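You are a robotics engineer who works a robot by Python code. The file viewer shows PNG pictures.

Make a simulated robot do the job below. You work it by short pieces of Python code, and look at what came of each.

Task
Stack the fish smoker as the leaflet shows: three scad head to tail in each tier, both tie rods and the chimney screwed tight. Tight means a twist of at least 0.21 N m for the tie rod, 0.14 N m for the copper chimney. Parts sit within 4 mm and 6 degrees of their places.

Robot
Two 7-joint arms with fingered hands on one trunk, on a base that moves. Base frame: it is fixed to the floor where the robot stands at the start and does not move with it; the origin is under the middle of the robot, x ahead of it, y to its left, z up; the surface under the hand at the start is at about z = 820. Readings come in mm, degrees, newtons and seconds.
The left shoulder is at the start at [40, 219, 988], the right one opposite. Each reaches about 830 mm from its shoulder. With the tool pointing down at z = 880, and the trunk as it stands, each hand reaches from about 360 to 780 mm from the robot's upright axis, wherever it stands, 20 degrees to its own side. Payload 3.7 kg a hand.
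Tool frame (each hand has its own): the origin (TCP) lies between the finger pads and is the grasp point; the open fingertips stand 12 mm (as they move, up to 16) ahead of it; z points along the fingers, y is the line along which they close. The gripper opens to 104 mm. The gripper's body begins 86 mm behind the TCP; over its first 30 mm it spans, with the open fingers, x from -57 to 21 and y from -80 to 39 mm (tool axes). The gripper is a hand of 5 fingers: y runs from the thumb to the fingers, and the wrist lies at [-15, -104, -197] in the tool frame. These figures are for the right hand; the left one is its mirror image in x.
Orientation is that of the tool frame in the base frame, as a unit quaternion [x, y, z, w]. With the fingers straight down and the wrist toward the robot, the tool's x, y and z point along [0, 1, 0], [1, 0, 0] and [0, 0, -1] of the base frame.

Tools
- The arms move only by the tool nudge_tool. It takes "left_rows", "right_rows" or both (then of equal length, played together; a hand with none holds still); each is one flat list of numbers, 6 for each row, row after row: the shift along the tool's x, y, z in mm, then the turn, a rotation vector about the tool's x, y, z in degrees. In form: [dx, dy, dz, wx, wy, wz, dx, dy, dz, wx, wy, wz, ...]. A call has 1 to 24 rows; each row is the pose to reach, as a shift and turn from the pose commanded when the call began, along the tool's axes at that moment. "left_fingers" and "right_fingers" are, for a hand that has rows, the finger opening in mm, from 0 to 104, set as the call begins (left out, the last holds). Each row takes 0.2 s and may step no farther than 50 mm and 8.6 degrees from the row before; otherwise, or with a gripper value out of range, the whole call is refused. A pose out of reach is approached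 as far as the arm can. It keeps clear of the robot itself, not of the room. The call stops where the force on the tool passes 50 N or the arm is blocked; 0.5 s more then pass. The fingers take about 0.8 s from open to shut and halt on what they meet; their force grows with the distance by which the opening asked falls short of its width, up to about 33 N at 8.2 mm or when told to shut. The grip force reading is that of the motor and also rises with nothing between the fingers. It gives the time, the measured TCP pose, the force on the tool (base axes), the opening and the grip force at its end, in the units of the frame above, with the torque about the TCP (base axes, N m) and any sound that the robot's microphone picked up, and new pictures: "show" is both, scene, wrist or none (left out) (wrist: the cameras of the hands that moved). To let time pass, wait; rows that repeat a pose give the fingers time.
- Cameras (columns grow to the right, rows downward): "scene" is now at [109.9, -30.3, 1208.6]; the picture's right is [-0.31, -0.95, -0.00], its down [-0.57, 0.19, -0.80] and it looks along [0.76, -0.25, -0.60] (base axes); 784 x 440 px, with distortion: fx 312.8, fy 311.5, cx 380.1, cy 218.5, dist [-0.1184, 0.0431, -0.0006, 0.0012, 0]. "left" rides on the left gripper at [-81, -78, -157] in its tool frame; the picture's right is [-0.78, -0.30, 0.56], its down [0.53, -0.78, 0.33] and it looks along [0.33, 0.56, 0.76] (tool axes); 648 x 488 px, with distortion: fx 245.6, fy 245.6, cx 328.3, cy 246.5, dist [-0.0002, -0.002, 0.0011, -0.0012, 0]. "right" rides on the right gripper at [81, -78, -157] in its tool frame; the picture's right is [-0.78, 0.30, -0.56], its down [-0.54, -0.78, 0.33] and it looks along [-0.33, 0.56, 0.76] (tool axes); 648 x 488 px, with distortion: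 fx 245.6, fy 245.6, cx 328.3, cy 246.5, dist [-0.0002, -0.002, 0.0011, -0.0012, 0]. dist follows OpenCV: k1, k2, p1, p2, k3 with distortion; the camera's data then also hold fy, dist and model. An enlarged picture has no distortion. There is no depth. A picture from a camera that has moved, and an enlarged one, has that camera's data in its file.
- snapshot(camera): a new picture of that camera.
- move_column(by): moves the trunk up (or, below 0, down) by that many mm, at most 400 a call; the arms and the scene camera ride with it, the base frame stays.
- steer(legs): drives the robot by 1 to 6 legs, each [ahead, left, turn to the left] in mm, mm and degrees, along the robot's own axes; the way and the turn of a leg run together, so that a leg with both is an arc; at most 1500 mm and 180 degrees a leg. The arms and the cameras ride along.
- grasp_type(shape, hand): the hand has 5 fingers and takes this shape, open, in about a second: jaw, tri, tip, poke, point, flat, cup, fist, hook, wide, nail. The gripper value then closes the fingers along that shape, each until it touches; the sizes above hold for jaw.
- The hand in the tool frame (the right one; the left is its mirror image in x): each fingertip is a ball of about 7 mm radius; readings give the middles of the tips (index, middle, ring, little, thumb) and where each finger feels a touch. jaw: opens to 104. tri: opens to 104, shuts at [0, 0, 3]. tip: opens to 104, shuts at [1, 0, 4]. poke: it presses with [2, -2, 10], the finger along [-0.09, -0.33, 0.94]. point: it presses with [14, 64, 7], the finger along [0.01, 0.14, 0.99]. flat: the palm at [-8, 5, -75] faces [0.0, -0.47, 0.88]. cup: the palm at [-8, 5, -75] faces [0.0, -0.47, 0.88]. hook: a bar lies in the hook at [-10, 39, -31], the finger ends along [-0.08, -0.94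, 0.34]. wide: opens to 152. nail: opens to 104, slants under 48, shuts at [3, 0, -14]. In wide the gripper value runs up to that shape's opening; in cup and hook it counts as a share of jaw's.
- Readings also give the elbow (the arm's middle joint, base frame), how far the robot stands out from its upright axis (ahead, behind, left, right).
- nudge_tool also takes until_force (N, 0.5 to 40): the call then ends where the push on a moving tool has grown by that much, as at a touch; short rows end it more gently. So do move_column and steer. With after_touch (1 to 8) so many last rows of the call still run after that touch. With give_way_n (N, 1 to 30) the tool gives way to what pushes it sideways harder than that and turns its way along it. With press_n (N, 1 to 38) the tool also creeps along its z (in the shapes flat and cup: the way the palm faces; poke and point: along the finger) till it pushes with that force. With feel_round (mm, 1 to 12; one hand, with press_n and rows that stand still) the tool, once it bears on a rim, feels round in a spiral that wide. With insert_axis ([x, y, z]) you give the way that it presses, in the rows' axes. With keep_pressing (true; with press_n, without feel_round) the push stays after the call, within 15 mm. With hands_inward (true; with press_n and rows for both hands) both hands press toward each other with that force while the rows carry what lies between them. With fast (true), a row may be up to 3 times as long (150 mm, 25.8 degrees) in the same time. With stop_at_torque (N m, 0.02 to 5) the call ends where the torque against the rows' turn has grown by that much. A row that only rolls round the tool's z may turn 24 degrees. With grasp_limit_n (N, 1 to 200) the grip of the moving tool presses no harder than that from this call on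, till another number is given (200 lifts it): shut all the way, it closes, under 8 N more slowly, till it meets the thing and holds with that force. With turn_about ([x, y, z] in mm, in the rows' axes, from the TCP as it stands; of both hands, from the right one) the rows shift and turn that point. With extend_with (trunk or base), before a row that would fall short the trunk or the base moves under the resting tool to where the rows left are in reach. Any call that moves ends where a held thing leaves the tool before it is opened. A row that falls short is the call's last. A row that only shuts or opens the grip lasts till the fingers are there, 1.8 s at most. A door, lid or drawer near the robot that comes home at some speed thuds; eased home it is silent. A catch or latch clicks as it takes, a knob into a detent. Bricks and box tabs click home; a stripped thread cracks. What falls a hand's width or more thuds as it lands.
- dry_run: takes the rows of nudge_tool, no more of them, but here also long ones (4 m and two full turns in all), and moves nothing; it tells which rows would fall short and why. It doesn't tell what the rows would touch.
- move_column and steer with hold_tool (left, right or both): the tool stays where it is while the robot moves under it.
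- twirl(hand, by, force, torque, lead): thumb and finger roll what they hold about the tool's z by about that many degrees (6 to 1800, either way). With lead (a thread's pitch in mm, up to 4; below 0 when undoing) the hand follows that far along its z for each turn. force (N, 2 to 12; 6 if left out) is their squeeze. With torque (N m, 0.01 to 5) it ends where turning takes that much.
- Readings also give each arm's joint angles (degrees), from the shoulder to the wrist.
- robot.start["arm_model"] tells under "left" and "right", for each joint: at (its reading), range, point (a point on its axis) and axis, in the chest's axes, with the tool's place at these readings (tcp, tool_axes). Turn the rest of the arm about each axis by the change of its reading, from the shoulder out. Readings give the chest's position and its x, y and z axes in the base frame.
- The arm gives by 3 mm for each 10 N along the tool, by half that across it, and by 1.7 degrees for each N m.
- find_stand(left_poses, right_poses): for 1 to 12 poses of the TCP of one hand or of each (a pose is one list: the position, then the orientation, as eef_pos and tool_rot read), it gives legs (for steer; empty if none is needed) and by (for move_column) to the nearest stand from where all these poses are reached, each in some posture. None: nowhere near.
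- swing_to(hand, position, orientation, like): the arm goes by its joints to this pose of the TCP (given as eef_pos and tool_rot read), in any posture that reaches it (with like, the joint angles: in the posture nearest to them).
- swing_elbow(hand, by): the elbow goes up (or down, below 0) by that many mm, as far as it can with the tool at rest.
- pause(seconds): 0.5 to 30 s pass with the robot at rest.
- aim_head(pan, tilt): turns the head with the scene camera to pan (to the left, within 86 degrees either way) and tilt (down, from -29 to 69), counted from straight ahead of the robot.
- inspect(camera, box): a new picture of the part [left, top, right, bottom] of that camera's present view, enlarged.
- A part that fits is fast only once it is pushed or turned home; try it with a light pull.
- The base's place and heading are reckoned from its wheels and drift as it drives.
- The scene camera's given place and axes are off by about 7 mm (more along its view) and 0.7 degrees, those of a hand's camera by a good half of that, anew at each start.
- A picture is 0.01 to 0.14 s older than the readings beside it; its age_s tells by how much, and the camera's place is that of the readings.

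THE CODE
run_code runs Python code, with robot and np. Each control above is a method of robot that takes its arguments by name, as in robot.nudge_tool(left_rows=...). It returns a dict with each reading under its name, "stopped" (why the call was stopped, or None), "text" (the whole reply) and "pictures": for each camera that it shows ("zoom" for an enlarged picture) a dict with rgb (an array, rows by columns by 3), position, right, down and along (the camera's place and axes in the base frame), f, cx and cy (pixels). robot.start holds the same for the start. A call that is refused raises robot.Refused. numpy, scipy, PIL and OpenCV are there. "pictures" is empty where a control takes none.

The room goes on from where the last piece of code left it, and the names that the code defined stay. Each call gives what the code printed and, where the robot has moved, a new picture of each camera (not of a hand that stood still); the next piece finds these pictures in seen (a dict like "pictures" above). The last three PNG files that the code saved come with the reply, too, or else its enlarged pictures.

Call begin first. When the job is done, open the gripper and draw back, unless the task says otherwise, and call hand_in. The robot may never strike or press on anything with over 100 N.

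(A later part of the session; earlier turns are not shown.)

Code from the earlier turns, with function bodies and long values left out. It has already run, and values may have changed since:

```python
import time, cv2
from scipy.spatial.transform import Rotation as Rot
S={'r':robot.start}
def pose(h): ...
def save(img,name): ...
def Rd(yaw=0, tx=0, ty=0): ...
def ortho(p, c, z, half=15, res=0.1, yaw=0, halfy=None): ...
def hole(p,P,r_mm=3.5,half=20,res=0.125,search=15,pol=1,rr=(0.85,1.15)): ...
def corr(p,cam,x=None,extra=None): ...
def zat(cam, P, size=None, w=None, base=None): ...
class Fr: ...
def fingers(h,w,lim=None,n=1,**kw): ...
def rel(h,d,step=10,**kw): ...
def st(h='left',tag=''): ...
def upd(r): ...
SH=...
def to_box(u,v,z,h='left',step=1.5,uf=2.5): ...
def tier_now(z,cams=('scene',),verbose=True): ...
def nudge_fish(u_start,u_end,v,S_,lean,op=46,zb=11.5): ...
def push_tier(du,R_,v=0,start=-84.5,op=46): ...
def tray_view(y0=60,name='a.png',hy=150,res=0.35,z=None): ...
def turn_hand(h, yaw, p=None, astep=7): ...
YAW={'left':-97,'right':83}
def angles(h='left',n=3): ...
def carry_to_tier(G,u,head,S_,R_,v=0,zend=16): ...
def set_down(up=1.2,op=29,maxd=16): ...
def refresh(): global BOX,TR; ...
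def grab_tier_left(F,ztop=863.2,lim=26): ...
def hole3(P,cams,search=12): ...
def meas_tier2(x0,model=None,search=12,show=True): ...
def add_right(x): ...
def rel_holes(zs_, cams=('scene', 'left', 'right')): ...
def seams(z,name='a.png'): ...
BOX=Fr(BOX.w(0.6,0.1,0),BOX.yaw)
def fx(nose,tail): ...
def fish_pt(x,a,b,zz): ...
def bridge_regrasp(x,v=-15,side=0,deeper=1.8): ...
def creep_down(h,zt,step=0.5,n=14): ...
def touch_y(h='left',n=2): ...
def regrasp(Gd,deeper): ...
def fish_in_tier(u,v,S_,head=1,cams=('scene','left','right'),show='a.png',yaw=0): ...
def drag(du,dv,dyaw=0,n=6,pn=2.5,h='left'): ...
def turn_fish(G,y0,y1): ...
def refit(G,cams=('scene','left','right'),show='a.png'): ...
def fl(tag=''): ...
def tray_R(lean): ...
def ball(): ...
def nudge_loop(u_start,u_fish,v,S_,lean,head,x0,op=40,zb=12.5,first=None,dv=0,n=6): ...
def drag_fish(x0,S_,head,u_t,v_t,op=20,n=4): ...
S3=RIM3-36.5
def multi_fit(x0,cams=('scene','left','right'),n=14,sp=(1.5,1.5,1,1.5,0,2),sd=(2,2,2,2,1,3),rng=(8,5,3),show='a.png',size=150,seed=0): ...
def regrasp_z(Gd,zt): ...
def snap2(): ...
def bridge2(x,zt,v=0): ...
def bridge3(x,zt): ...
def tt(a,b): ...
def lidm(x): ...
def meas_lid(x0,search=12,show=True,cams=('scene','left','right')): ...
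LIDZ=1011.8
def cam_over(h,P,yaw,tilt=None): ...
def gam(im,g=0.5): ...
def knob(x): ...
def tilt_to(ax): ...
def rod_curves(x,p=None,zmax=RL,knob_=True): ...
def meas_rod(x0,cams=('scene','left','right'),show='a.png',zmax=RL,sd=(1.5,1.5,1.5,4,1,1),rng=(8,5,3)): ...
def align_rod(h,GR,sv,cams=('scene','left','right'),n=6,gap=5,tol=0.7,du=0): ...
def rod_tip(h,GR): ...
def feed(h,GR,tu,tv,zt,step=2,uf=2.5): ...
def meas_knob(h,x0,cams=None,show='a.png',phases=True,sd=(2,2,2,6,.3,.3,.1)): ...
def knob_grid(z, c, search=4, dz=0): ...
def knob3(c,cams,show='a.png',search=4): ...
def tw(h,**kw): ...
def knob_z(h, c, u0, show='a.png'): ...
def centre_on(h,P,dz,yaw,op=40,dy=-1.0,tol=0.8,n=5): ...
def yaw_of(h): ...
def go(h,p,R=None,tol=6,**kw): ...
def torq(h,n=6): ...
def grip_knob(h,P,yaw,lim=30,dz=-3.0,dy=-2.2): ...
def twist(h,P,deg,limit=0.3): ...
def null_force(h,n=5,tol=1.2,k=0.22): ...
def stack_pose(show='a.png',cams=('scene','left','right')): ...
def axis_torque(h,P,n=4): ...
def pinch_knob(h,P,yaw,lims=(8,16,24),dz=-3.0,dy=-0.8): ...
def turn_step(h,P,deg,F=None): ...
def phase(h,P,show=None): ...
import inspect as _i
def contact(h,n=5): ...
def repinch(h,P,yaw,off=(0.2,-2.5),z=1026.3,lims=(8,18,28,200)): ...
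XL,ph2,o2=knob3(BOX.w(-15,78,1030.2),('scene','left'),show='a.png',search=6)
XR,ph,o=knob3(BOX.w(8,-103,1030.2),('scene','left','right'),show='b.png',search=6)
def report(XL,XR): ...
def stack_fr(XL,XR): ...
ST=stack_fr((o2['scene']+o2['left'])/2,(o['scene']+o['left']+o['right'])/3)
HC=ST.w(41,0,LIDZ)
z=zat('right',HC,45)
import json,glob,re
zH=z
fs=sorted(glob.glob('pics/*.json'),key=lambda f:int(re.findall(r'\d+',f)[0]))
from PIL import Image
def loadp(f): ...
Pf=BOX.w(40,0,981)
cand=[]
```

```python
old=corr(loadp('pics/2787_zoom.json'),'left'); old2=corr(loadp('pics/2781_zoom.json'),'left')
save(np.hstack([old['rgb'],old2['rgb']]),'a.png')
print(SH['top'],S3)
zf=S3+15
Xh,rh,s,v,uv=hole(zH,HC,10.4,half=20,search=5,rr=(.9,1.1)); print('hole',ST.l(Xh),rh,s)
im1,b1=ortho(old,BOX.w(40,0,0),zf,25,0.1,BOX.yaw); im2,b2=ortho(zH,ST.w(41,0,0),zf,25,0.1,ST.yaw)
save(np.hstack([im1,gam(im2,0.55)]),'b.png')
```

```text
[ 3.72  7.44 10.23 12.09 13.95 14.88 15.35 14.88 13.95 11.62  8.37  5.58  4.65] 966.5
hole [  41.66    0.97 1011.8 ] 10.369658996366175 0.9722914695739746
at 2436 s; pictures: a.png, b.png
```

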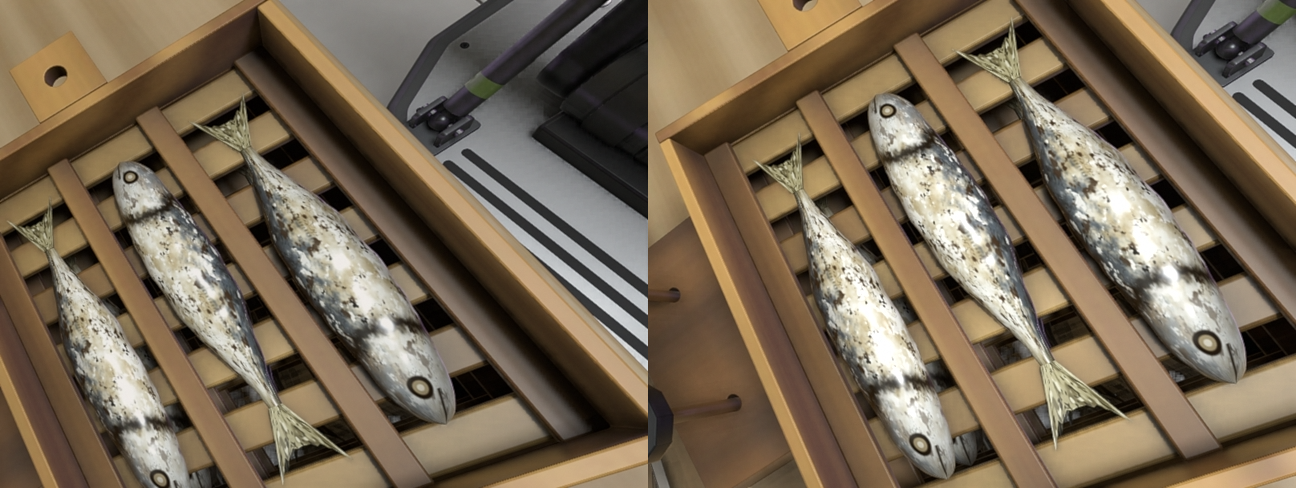

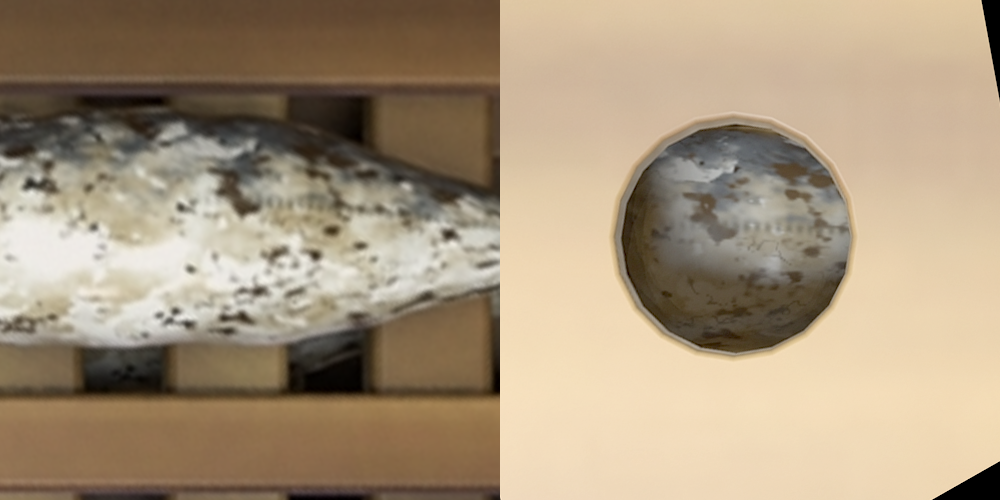

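```python
outs=[];zs2=[]
for (u,v) in [(-15,0),(95,0)]:
    c=ST.w(u,v,1225); cam_over('right',c,83)
    z=zat('right',HC,40); zs2.append(z)
    Xh,rh,s,vv,uv=hole(z,HC,10.4,half=20,search=5,rr=(.9,1.1)); print('hole',ST.l(Xh),rh,s)
    im,b=ortho(z,Xh,S3+7,25,0.1,ST.yaw); outs.append(gam(np.clip(im.astype(float)*2.2,0,255),0.6))
im1,b1=ortho(old,BOX.w(42.4,-0.3,0),S3+7,25,0.1,BOX.yaw)
save(np.hstack([im1]+outs),'b.png')
```

```text
right at [ 476.1 -166.9 1065.8] err [-1.47 -1.85 -2.32] ang 0.09 q [101.8, 21.1, -102.8, 79.8, -58.1, 51.2, 146.2] F [-0.1, 0.1, 0.6]
right servo n=2 err [-1.19 -1.79 -2.2 ] ang 0.11
hole [  41.      0.38 1011.8 ] 10.423239399450813 0.9705338478088379
right servo n=2 err [-0.39  0.24 -0.7 ] ang 0.51
hole [  42.31    2.42 1011.8 ] 10.437309000633439 0.9804639220237732
at 2444 s; pictures: scene, right, b.png
```

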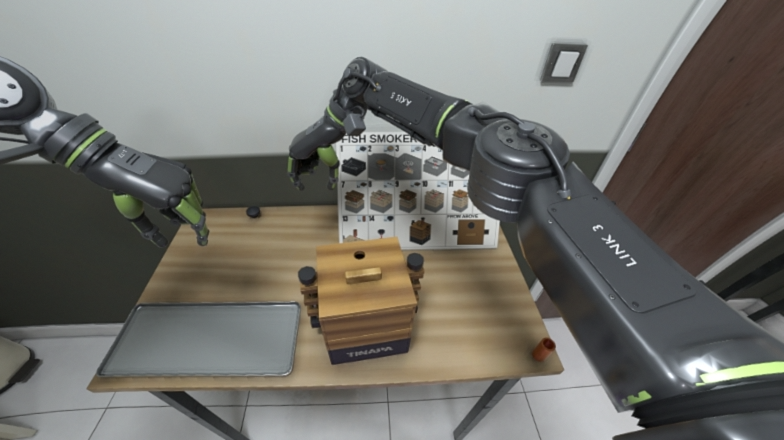

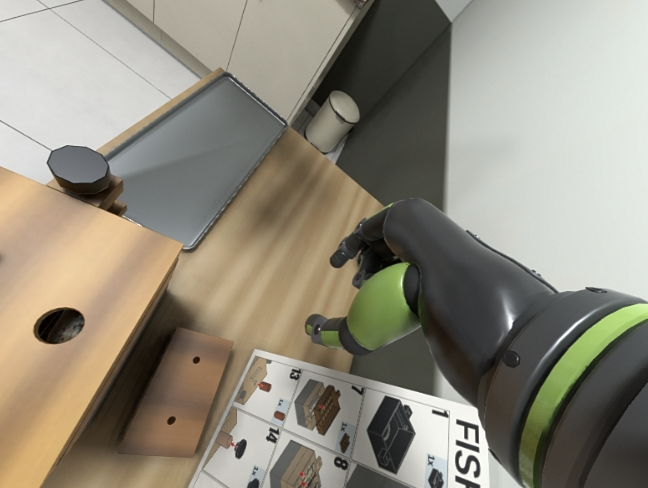

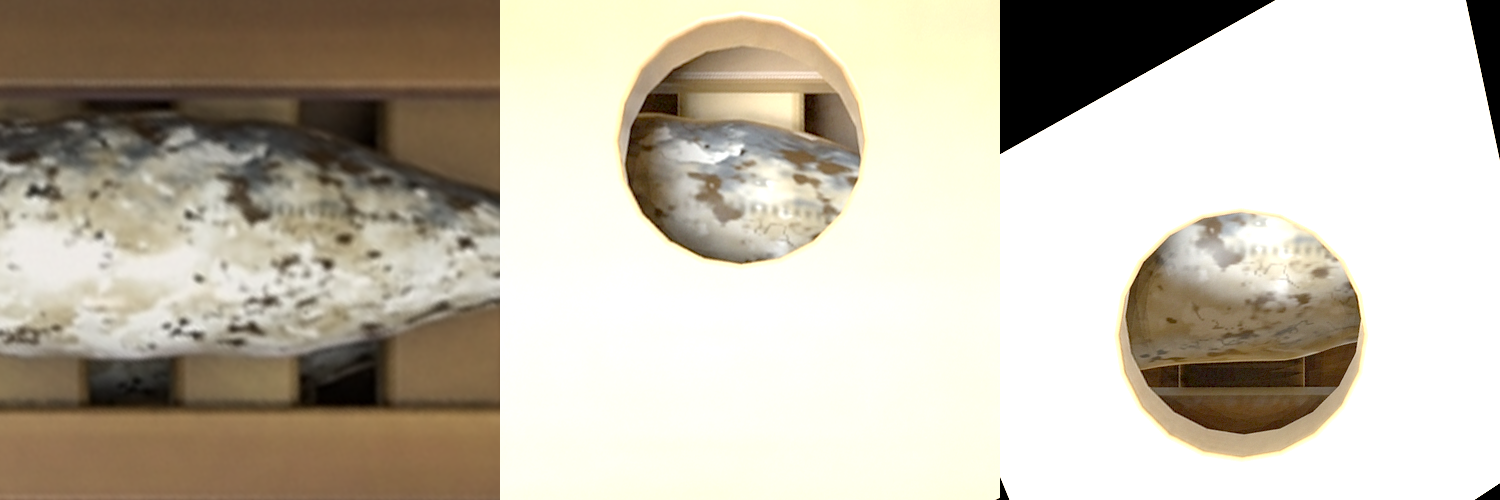

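```python
go('right',BOX.w(0,-120,1100),Rd(100))
PR=ST.w(0,-91.8,1030.2); PL=ST.w(0,91.8,1030.2)
r=upd(robot.grasp_type(shape='poke',hand='left')); print(r['left_fingertips'],r['left_gripper_width'])
fd=np.array([0.09,-0.33,0.94]); fd/=np.linalg.norm(fd)
Ra=Rot.align_vectors([[0,0,1]],[fd])[0]
RP=Rd(-65)*Ra; print(RP.apply(fd))
tipP=np.array([-2,-2,10.])
c=ST.w(-48,15,LIDZ)
print([np.round(ST.l(c+RP.apply(np.array(t)-tipP)),0) for t in r['left_fingertips']],'wrist',c+RP.apply(np.array([15,-104,-197])-tipP),'cam',ST.l(c+RP.apply(np.array([-81,-78,-157])-tipP)))
go('left',c-RP.apply(tipP)+[0,40,90],RP); go('left',c-RP.apply(tipP)+[0,0,30],RP,step=10,until_force=4); st('left')
```

```text
right at [ 394.1 -342.  1103.3] err [ 1.42 -2.18  3.3 ] ang 0.47 q [104.2, 50.6, -97.2, 98.0, -50.1, 71.0, 123.0] F [0.1, -0.7, 0.3]
[[-1.3, 4.0, 4.2], [9.0, -4.4, -42.4], [25.1, -6.1, -51.9], [38.2, -9.5, -54.3], [-10.8, 1.0, -38.8]] 0.0
[-0.  0. -1.]
[array([ -45.,   12., 1019.]), array([ -42.,   39., 1059.]), array([ -29.,   50., 1066.]), array([ -18.,   59., 1066.]), array([ -58.,   25., 1059.])] wrist [ 315.74  -54.4  1171.14] cam [-160.79  103.73 1150.77]
left at [ 357.4 -173.3 1108.2] err [ 0.96  1.89 -3.48] ang 0.27 q [77.7, 49.7, -70.1, 125.3, 84.4, -46.8, 11.9] F [-0.1, -0.6, 0.2]
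 t=2454.2 p [356.7, -215.1, 1053.9] w 0.0 gf 0.1 F [0.3, -0.2, -0.2] tips [[-3.3, 1.1, 2.1], [9.0, -3.7, -47.0], [-5.7, -2.8, -40.7]] touch None
at 2454 s; pictures: scene, right, left
```

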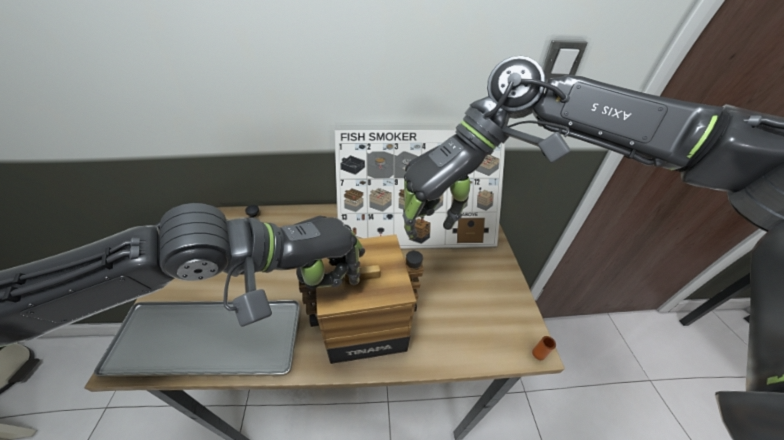

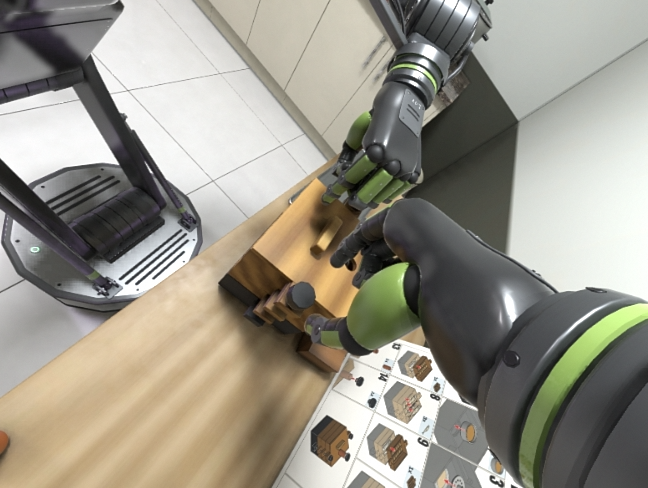

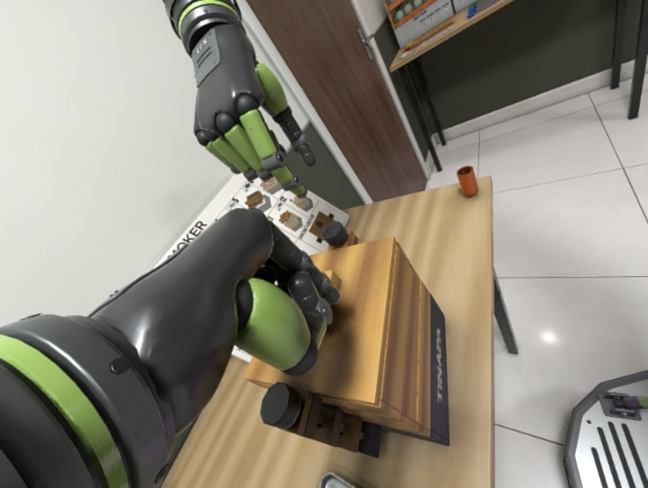

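```python
rel('left',[-4,0,-15],step=4,until_force=2); r=rel('left',[0,0,-22],step=2,until_force=2); st('left')
p,R=pose('left'); print('tip',ST.l(p+R.apply(tipP)))
r=upd(robot.nudge_tool(left_rows=[0.]*6*10,press_n=22,keep_pressing=True)); st('left'); print(r.get('left_touch'))
z1=zat('scene',ST.w(-30,0,1030),110); z2=zat('right',ST.w(-30,0,1030),110)
save(np.hstack([cv2.resize(z['rgb'],None,fx=400/z['rgb'].shape[0],fy=400/z['rgb'].shape[0],interpolation=cv2.INTER_AREA) for z in (z1,z2)]),'a.png')
```

```text
left at [ 349.9 -215.8 1040.3] err [-2.8 -0.7  1.4] ang 0.11 q [70.9, 42.5, -76.8, 124.5, 65.7, -42.6, 21.3] F [-0.9, 0.4, -0.3]
 t=2458.6 p [352.5, -215.8, 1017.3] w 0.0 gf 0.1 F [0.7, 0.0, 0.7] tips [[-3.3, 1.1, 2.1], [9.0, -3.7, -47.0], [-5.7, -2.8, -40.7]] touch [[-2.2, -2.6, 8.6], None, None] 
tip [ -51.95   14.39 1007.43]
 t=2460.8 p [352.4, -216.3, 1016.8] w 0.0 gf 0.0 F [-1.55, 1.16, 18.79] tips [[-1.5, 0.0, 2.7], [9.0, -3.7, -47.0], [-5.7, -2.8, -40.7]] touch [[-0.7, 3.0, 10.1], None, None] 
[[-0.7, 3.0, 10.1], None, None, None, None]
at 2461 s; pictures: scene, left, a.png
```

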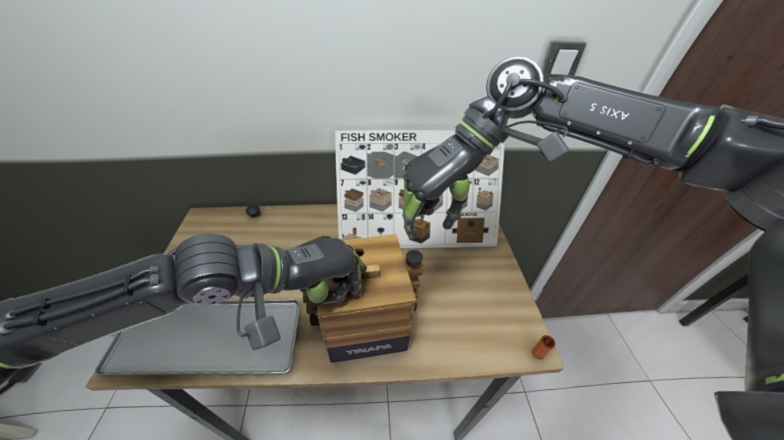

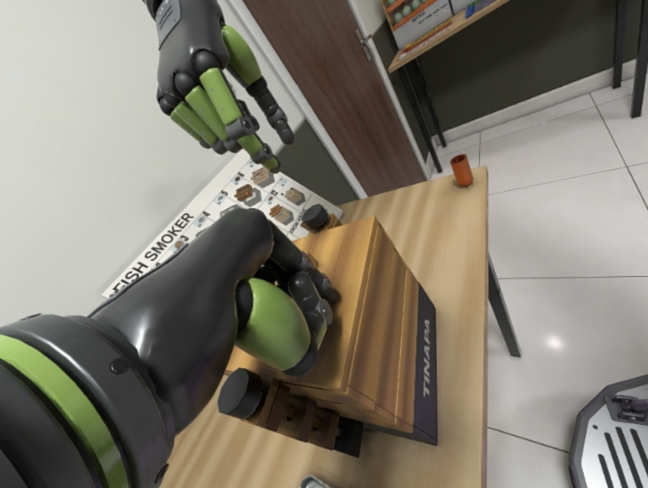

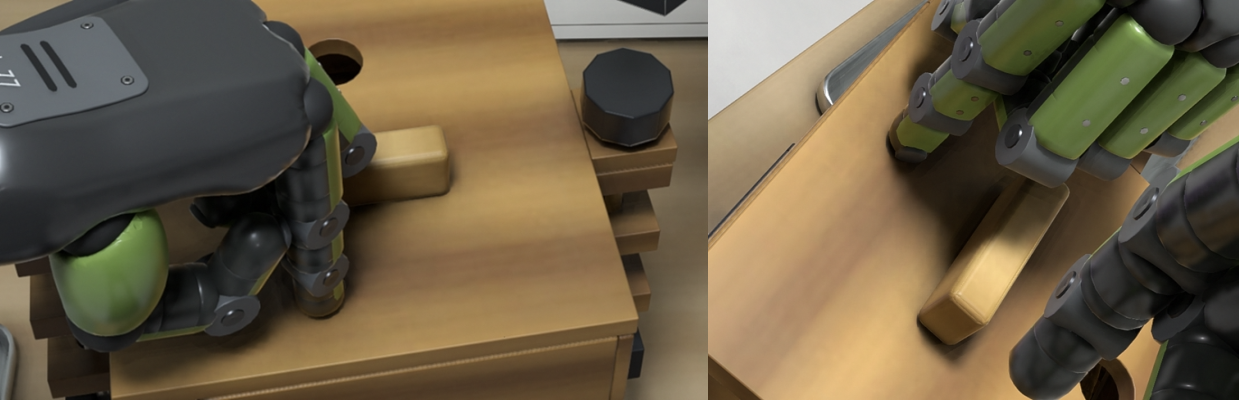

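```python
YAW['right']=100
turn_hand('right',145,p=PR+[0,0,45]); fingers('right',44,lim=200)
go('right',PR+[0,0,17],Rd(145),step=8,until_force=3); upd(robot.pause(seconds=0.5))
PX,ph,s=knob_grid(zat('right',PR,55),PR,5); print(' own',ST.l(PX),ph,'%.2f'%s)
Xs,phs,s=knob_grid(zat('scene',PR,55),PR,5); print(' scene',ST.l(Xs),phs,'%.2f'%s)
yaw=145+((ph+18-145+18)%36-18); print(yaw)
R=Rd(yaw); go('right',PX-R.apply([0.2,-1,0])+[0,0,4],R,step=3,astep=3,until_force=3)
TP=repinch('right',PX,yaw,off=(0.2,-1.0),z=1026.5,lims=(8,)); st('left')
```

```text
right at [ 400.6 -322.2 1076.5] err [-1.84  2.25  1.3 ] ang 0.52 q [97.9, 33.3, -95.0, 79.3, -46.6, 95.6, 82.8] F [-0.4, -0.5, -0.8]
right w 43.7 gf 0.0 F [0.0, 0.1, 0.8] p [400.6, -321.4, 1075.9] tips [[-0.8, 28.9, 4.3], [-9.1, -3.7, -46.8], [-25.5, -7.2, -54.4], [-36.3, -9.8, -61.6], [-0.6, -29.7, 3.6]] [] None
 own [  -0.13  -92.07 1030.2 ] 28.5 1.26
 scene [   0.02  -91.93 1030.2 ] 28.5 0.55
154.5
right servo n=6 err [0.5  0.01 0.3 ] ang 0.36
knob in tool [ 0.43 -0.55 -3.4 ]
  tips [[0.0, 17.9, 3.6], [-0.2, -21.7, 2.7]] normal angles to +x [-3.3  3.5] dz [ 0.4 -0.2] w 24.6 gf 7.8 F [0.0, 1.2, -0.1]
 t=2478.3 p [353.0, -217.3, 1017.5] w 0.0 gf 0.1 F [-2.98, 1.79, 21.69] tips [[-1.9, 1.2, 2.7], [9.0, -3.7, -47.0], [-5.7, -2.8, -40.7]] touch [[-0.4, 3.0, 9.2], None, None]
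at 2478 s; pictures: scene, right, 4221_zoom.png, 4223_zoom.png
```

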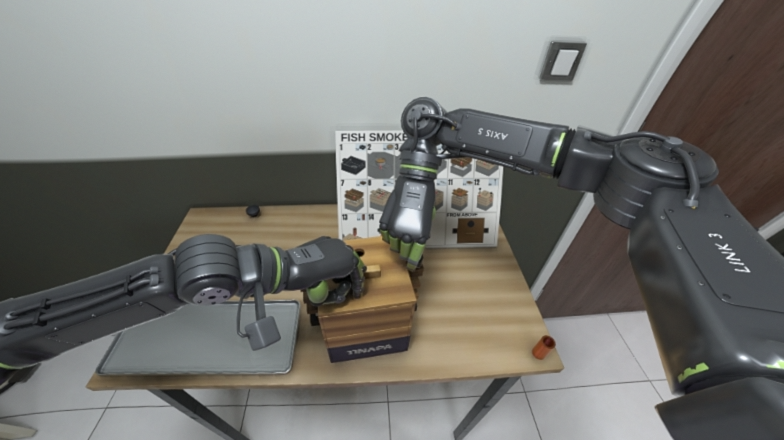

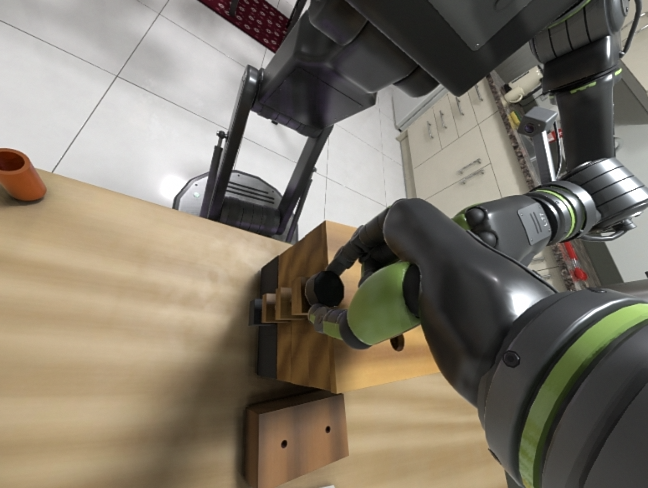

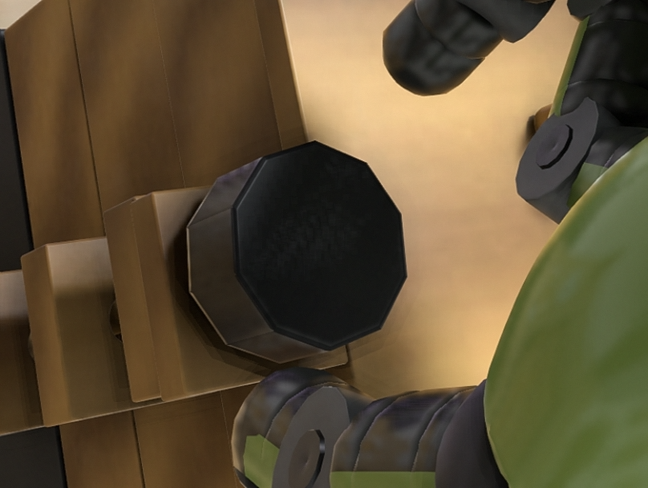

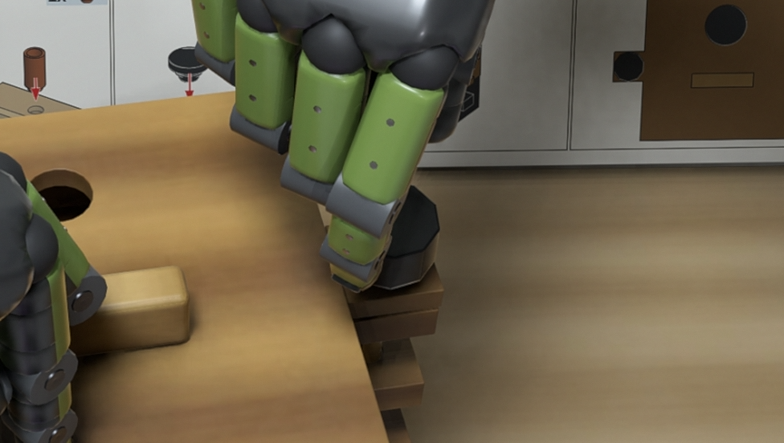

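```python
for w in (22,18.8):
    upd(robot.nudge_tool(right_rows=[0.]*6*4,right_fingers=w,grasp_limit_n=200)); print(w); contact('right',3)
null_force('right',n=2,tol=1.8)
```

```text
22
  tips [[-0.0, 18.1, 4.0], [-0.4, -21.7, 3.1]] normal angles to +x [0.  3.9] dz [ 0.4 -0.1] w 23.2 gf 6.7 F [0.0, 0.7, 0.2]
18.8
  tips [[-0.3, 17.5, 3.8], [-0.6, -21.4, 3.2]] normal angles to +x [2.7 5.6] dz [0.3 0.1] w 21.9 gf 12.7 F [-1.1, 2.2, 0.5]
  F [-0.7  1.9  0.7] T [0.01 0.01 0.  ] [ 402.4 -324.2 1025.5]
  F [-1.8  0.4 -0.6] T [-0.    0.01  0.02] [ 403.1 -324.3 1026.3]
at 2489 s; pictures: scene, right
```

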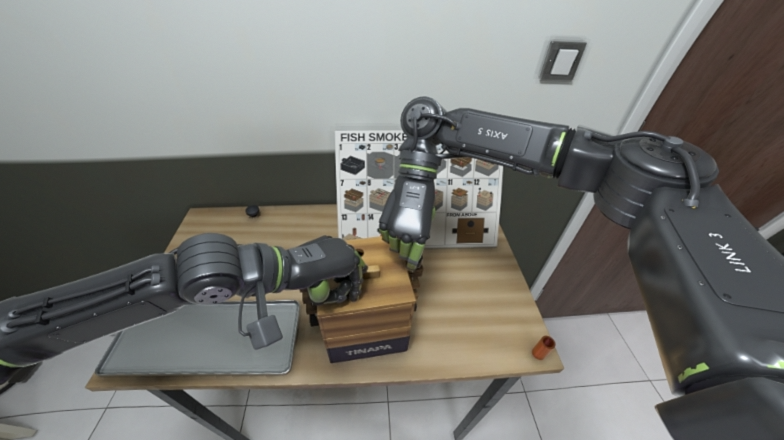

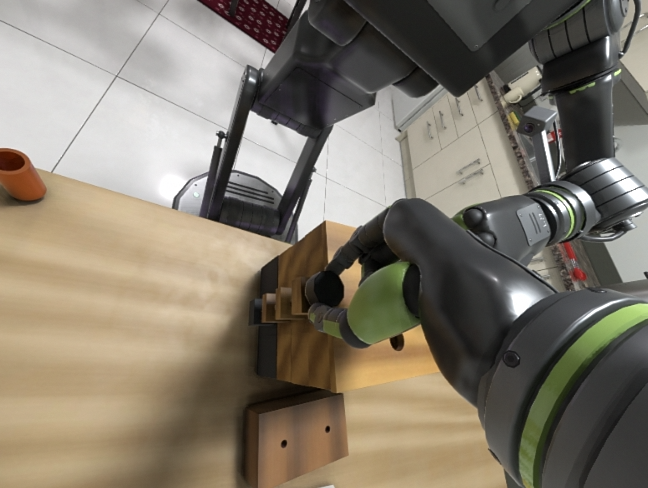

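```python
for w in (15.5,12):
    upd(robot.nudge_tool(right_rows=[0.]*6*4,right_fingers=w,grasp_limit_n=200)); print(w); TP=contact('right',3)
null_force('right',n=3,tol=1.8)
p,R=pose('right'); PA=p+R.apply([0,-1.2,0]); PA[2]=1030.2
ph=phase('right',PX); F=None
for k in range(5):
    Ta,F=turn_step('right',PA,3,F); tp=S['r']['right_fingertips']; ph=phase('right',PX)
    if Ta>0.235 or np.linalg.norm(F)>4.5 or abs(tp[0][0]+tp[4][0])>3.5: break
contact('right',3)
```

```text
15.5
  tips [[0.3, 16.3, 4.4], [0.3, -21.6, 2.9]] normal angles to +x [-6.7 -0. ] dz [-0.5 -0.2] w 20.3 gf 18.8 F [0.1, -2.5, -0.1]
12
  tips [[0.3, 16.1, 3.9], [1.0, -21.4, 3.2]] normal angles to +x [3. 8.] dz [ 0.5 -0. ] w 18.3 gf 25.6 F [1.2, -2.0, 0.3]
  F [-0.8 -1.4 -0.3] T [0.   0.02 0.03] [ 402.4 -323.1 1026.7]
   knob [   7.56 -104.6  1030.2 ] phase 27.0 1.11
yaw 151.8 T 0.072 (raw 0.068) F [-0.2 -2.1  0. ] gf 25.6 tips [[-0.3, 15.9], [-0.8, -22.3]] 
   knob [   8.52 -103.73 1030.2 ] phase 27.0 1.08
yaw 148.8 T 0.079 (raw 0.075) F [ 0.9 -1.4 -0.6] gf 25.3 tips [[1.5, 17.0], [-1.8, -22.8]] 
   knob [   8.2  -104.83 1030.2 ] phase 28.5 1.08
yaw 146.2 T 0.218 (raw 0.217) F [0.5 0.3 0.2] gf 24.5 tips [[0.3, 16.8], [-1.6, -22.5]] 
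   knob [   7.27 -104.64 1030.2 ] phase 27.0 1.08
yaw 143.2 T 0.316 (raw 0.315) F [-1.2  0.1 -2.6] gf 24.5 tips [[0.7, 15.9], [-0.1, -21.4]] 
   knob [   7.73 -105.94 1030.2 ] phase 24.0 1.06
  tips [[0.7, 15.9, 4.1], [-0.1, -21.4, 2.5]] normal angles to +x [7.4 0.4] dz [0.  0.1] w 17.7 gf 24.4 F [-0.1, 1.1, -2.7]
at 2506 s; pictures: scene, right, 4281_zoom.png, 4288_zoom.png, 4295_zoom.png
```

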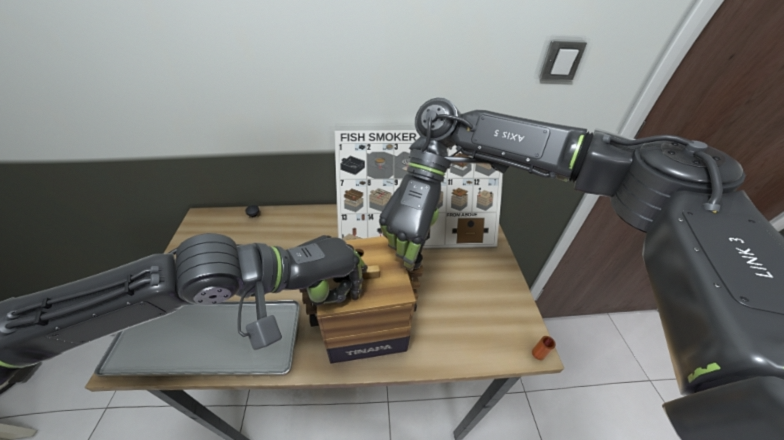

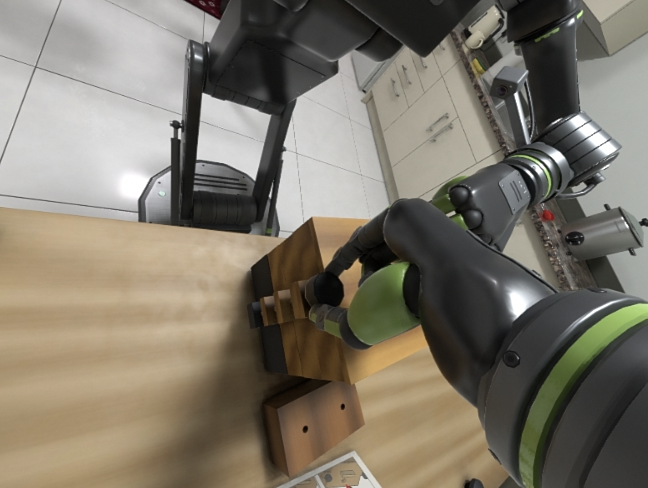

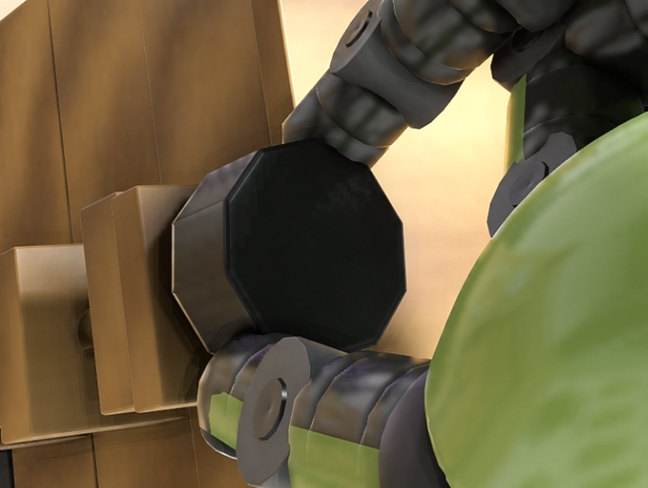

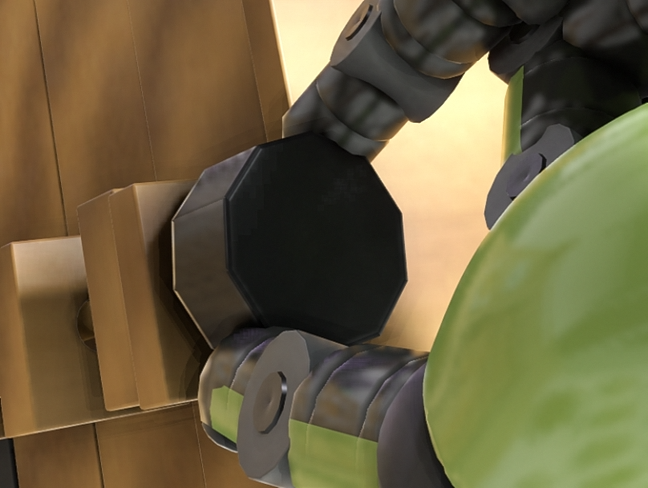

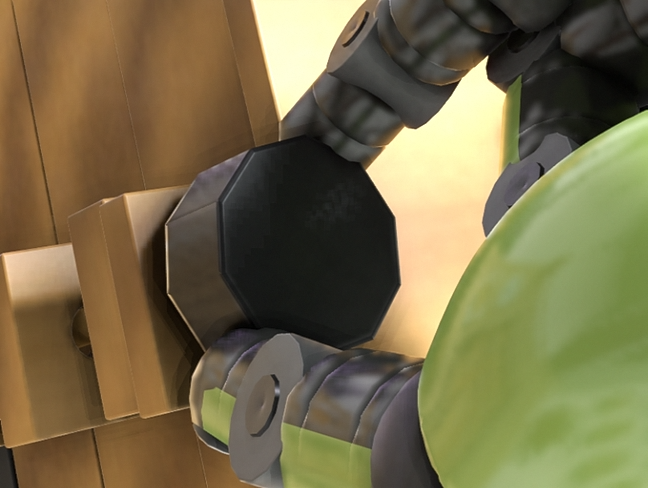

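```python
Ta,F,T=axis_torque('right',PA,6); print('held',Ta)
Ta,F=turn_step('right',PA,-3,F)
fingers('right',42); ph=phase('right',PX); st('right')
rel('right',[0,0,45],step=6,until_force=4)
turn_hand('right',100,p=ST.w(0,-170,1120))
rel('left',[0,0,60],step=5); st('left')
go('left',ST.w(-20,150,1110),Rd(-80))
upd(robot.grasp_type(shape='tip',hand='left')); fingers('left',44,lim=200); upd(robot.pause(seconds=0.5))
XL,ph2,o2=knob3(PL,('scene','left'),show='a.png',search=6)
XR,ph,o=knob3(PR,('scene','left','right'),show='b.png',search=6); report(XL,XR)
```

```text
held 0.29955105136805876
yaw 146.1 T 0.189 (raw 0.193) F [ 1.4  1.4 -0.4] gf 23.0 tips [[0.4, 16.3], [1.8, -20.2]] 
right w 44.0 gf 0.1 F [0.5, 0.2, 0.4] p [401.6, -323.0, 1026.9] tips [[-0.1, 29.3, 3.6], [-8.9, -4.0, -47.3], [-25.1, -5.6, -58.0], [-36.1, -7.4, -63.0], [0.3, -30.1, 2.9]] [] None
   knob [   7.29 -103.58 1030.2 ] phase 22.5 1.18
 t=2511.9 p [401.6, -323.0, 1026.9] w 44.0 gf 0.1 F [0.46, 0.5, -0.24] tips [[-0.1, 29.3, 3.6], [-8.9, -4.0, -47.3], [0.3, -30.1, 2.9]] touch None 
left at [ 353.3 -218.1 1063. ] err [ -1.    1.8 -14.1] ang 1.39 q [73.5, 41.8, -74.4, 124.4, 69.3, -45.2, 21.3] F [-0.4, -0.2, 0.3]
 t=2520.4 p [353.3, -218.1, 1063.0] w 0.0 gf 0.1 F [-0.4, -0.2, 0.3] tips [[-1.8, 0.0, 2.8], [9.0, -3.7, -47.0], [-5.6, -3.2, -41.3]] touch None 
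left w 40.1 gf 0.0 F [0.1, 0.6, 0.3] p [380.5, -81.3, 1110.7] tips [[-0.2, 27.5, 3.9], [9.0, -3.7, -47.0], [25.0, -7.3, -56.2], [36.2, -8.3, -61.8], [-0.1, -27.6, 3.8]] [] None
   scene [ -14.49   78.55 1030.2 ] ph 3.0 s 0.96
   left [ -14.49   77.34 1030.2 ] ph 1.5 s 0.91
knob [ -15.53   78.13 1031.78] [0.2 0.2]
   scene [   7.88 -103.68 1030.2 ] ph 21.0 s 0.97
   left [   8.23 -105.3  1030.2 ] ph 22.5 s 0.90
   right [   8.93 -102.34 1030.2 ] ph 24.0 s 1.02
knob [   7.81 -103.59 1031.3 ] [0.6 0.4 0.9]
centre [  -3.86  -12.73 1031.54] shift [ -2.61 -12.28] rot 7.32 dist 183.2
at 2525 s; pictures: scene, right, left, a.png, b.png
```

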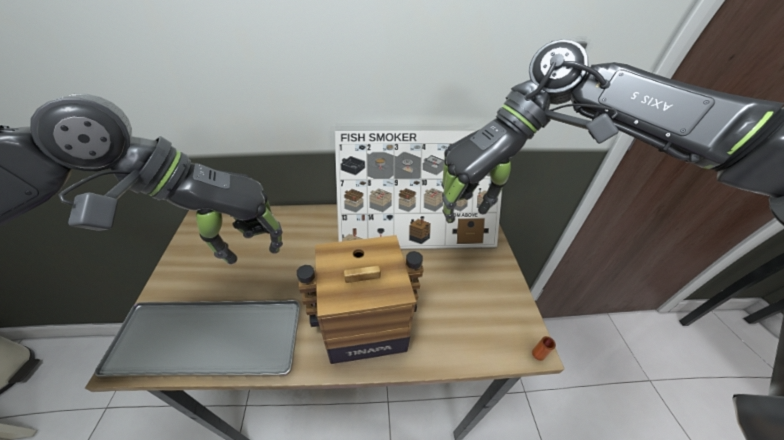

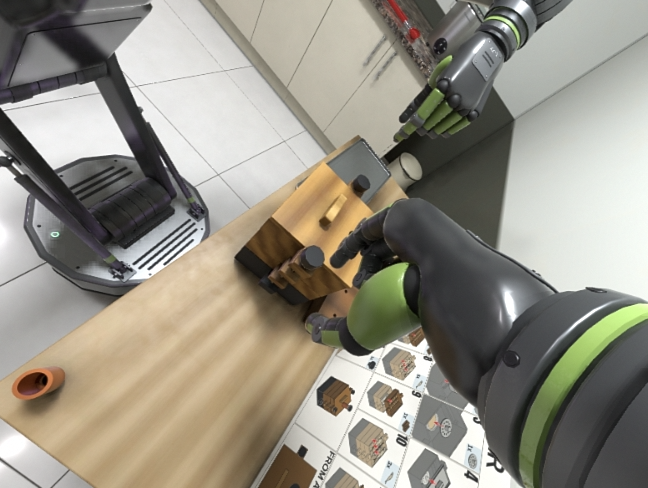

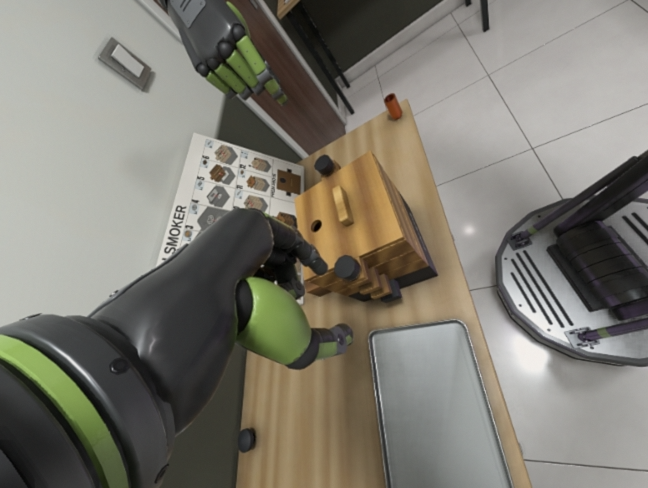

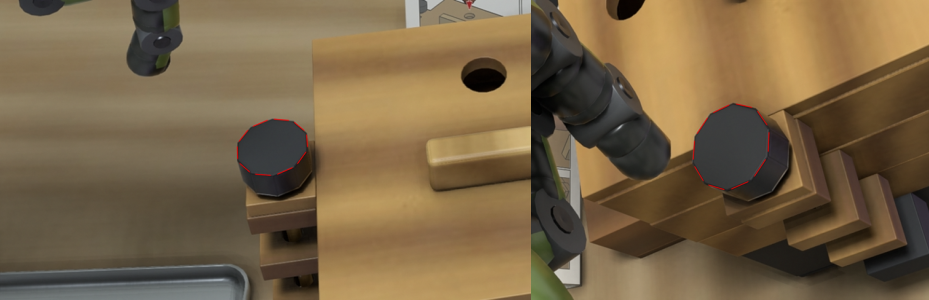

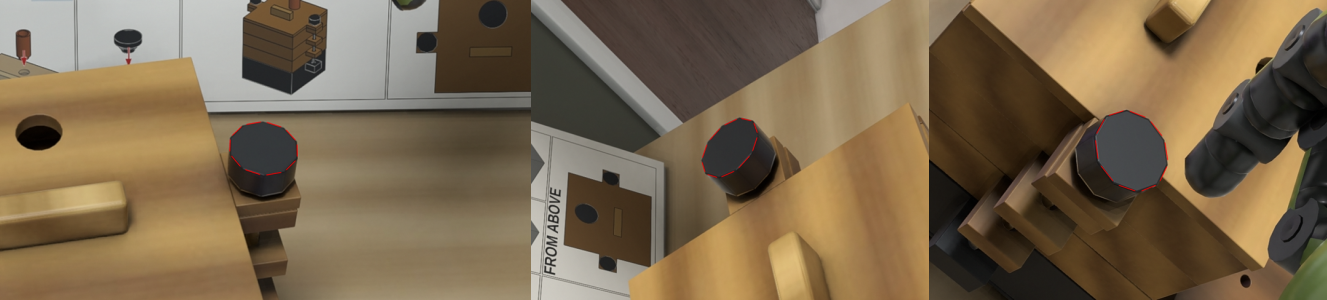

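```python
r=upd(robot.grasp_type(shape='poke',hand='right'))
fdr=np.array([-0.09,-0.33,0.94]); fdr/=np.linalg.norm(fdr)
RPr=Rd(65)*Rot.align_vectors([[0,0,1]],[fdr])[0]; tipPr=np.array([2,-2,10.])
c=ST.w(-51,-15,LIDZ)
go('right',c-RPr.apply(tipPr)+[0,-40,90],RPr); go('right',c-RPr.apply(tipPr)+[0,0,30],RPr,step=10,until_force=4)
go('right',c-RPr.apply(tipPr)+[0,0,12],RPr,step=4,until_force=2); r=rel('right',[0,0,-18],step=2,until_force=2); st('right')
p,R=pose('right'); print('tip',ST.l(p+R.apply(tipPr)))
r=upd(robot.nudge_tool(right_rows=[0.]*6*10,press_n=22,keep_pressing=True)); st('right')
YAW['left']=-80
turn_hand('left',-122,p=PL+[0,0,50])
go('left',PL+[0,0,17],Rd(-122),step=8,until_force=3); upd(robot.pause(seconds=0.5))
PX,ph,s=knob_grid(zat('left',PL,55),PL,5); print(' own',ST.l(PX),ph,'%.2f'%s); print(S['r']['left_joint angles'])
```

```text
right at [ 356.6 -251.5 1051. ] err [ 3.14 -1.34 -0.68] ang 0.20 q [120.5, 50.9, -133.7, 126.3, -74.0, 7.6, 173.9] F [0.2, -0.5, -0.1]
STOP stopped in row 11 (right hand): the force on the tool changed by as much as was asked; the commanded pose now lies on the row's line, as far along as the tool got
 t=2537.6 p [352.4, -249.3, 1018.0] w 0.2 gf 0.1 F [0.0, -0.1, 0.8] tips [[1.8, -0.4, 3.2], [-9.1, -4.9, -46.3], [6.4, -2.8, -40.3]] touch [[2.2, -0.7, 9.9], None, None] stopped in row 11 (right hand): the force on the tool changed by as much as was asked; the commanded pose now lies on the row's line, as far along as the tool got
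tip [ -52.07  -14.13 1008.13]
 t=2540.1 p [353.5, -247.6, 1017.9] w 0.2 gf 0.0 F [-0.43, -2.97, 19.64] tips [[2.3, -1.8, 1.4], [-9.1, -4.9, -46.3], [6.4, -2.8, -40.3]] touch [[2.8, 1.4, 10.3], None, None] 
 own [  -1.48   89.88 1030.2 ] 1.5 0.76
[80.2, 28.2, -72.5, 84.8, 113.8, -86.9, -65.2]
at 2545 s; pictures: scene, right, left, 4342_zoom.png
```

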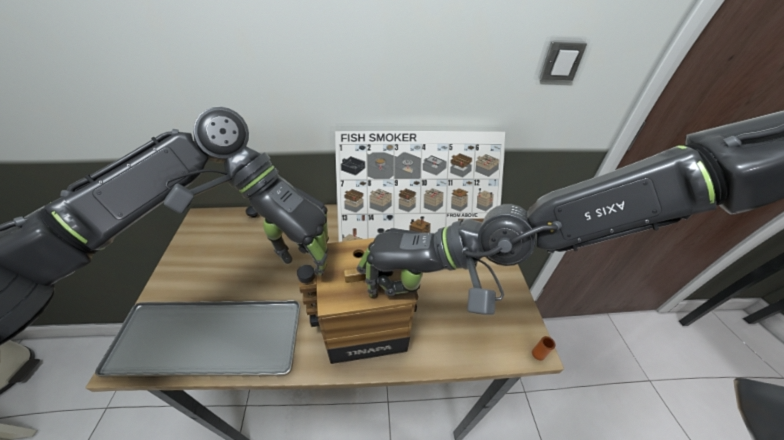

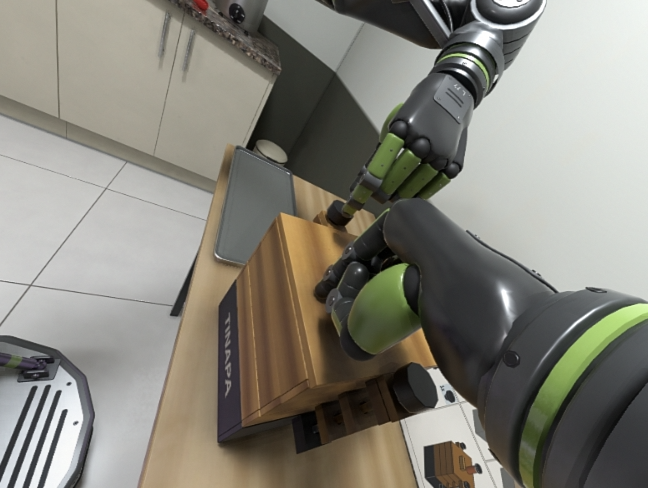

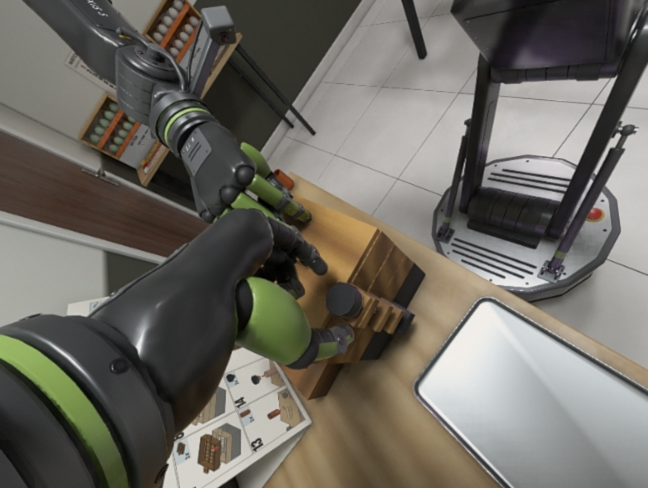

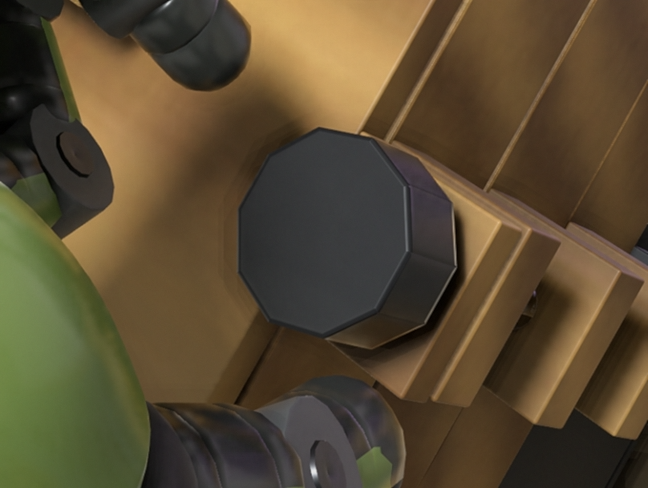

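```python
yaw=-88.5; turn_hand('left',yaw,p=PX+[0,0,17]); upd(robot.pause(seconds=0.5))
PX,ph,s=knob_grid(zat('left',PL,55),PL,5); print(' own',ST.l(PX),ph,'%.2f'%s)
R=Rd(yaw); go('left',PX-R.apply([0,-1,0])+[0,0,4],R,step=3,astep=3,until_force=3)
TP=repinch('left',PX,yaw,off=(0,-1.0),z=1026.5,lims=(8,)); st('right')
z1=zat('scene',PL,60); z2=zat('left',PL,60)
save(np.hstack([cv2.resize(z['rgb'],None,fx=400/z['rgb'].shape[0],fy=400/z['rgb'].shape[0],interpolation=cv2.INTER_AREA) for z in (z1,z2)]),'a.png')
```

```text
own [   0.17   90.32 1030.2 ] 0.0 0.83
left at [ 402.1 -144.8 1029. ] err [-0.42 -1.48 -5.2 ] ang 0.42 q [77.5, 37.8, -74.8, 101.1, 99.2, -66.3, -30.2] F [-0.3, 0.3, 0.1]
left servo n=6 err [ 0.78  1.52 -0.2 ] ang 0.26
knob in tool [-0.8   0.51 -3.9 ]
  tips [[0.1, 18.0, 3.5], [0.1, -22.7, 2.4]] normal angles to +x [-14.8  -8.2] dz [0.4 0.6] w 26.6 gf 8.4 F [-0.2, -3.0, -0.7]
 t=2560.6 p [351.7, -247.7, 1017.6] w 0.2 gf 0.0 F [-0.41, 1.24, 21.55] tips [[1.9, -1.4, 2.2], [-9.1, -4.9, -46.3], [6.0, -3.3, -41.3]] touch [[3.2, 1.7, 10.6], None, None]
at 2561 s; pictures: scene, left, a.png
```

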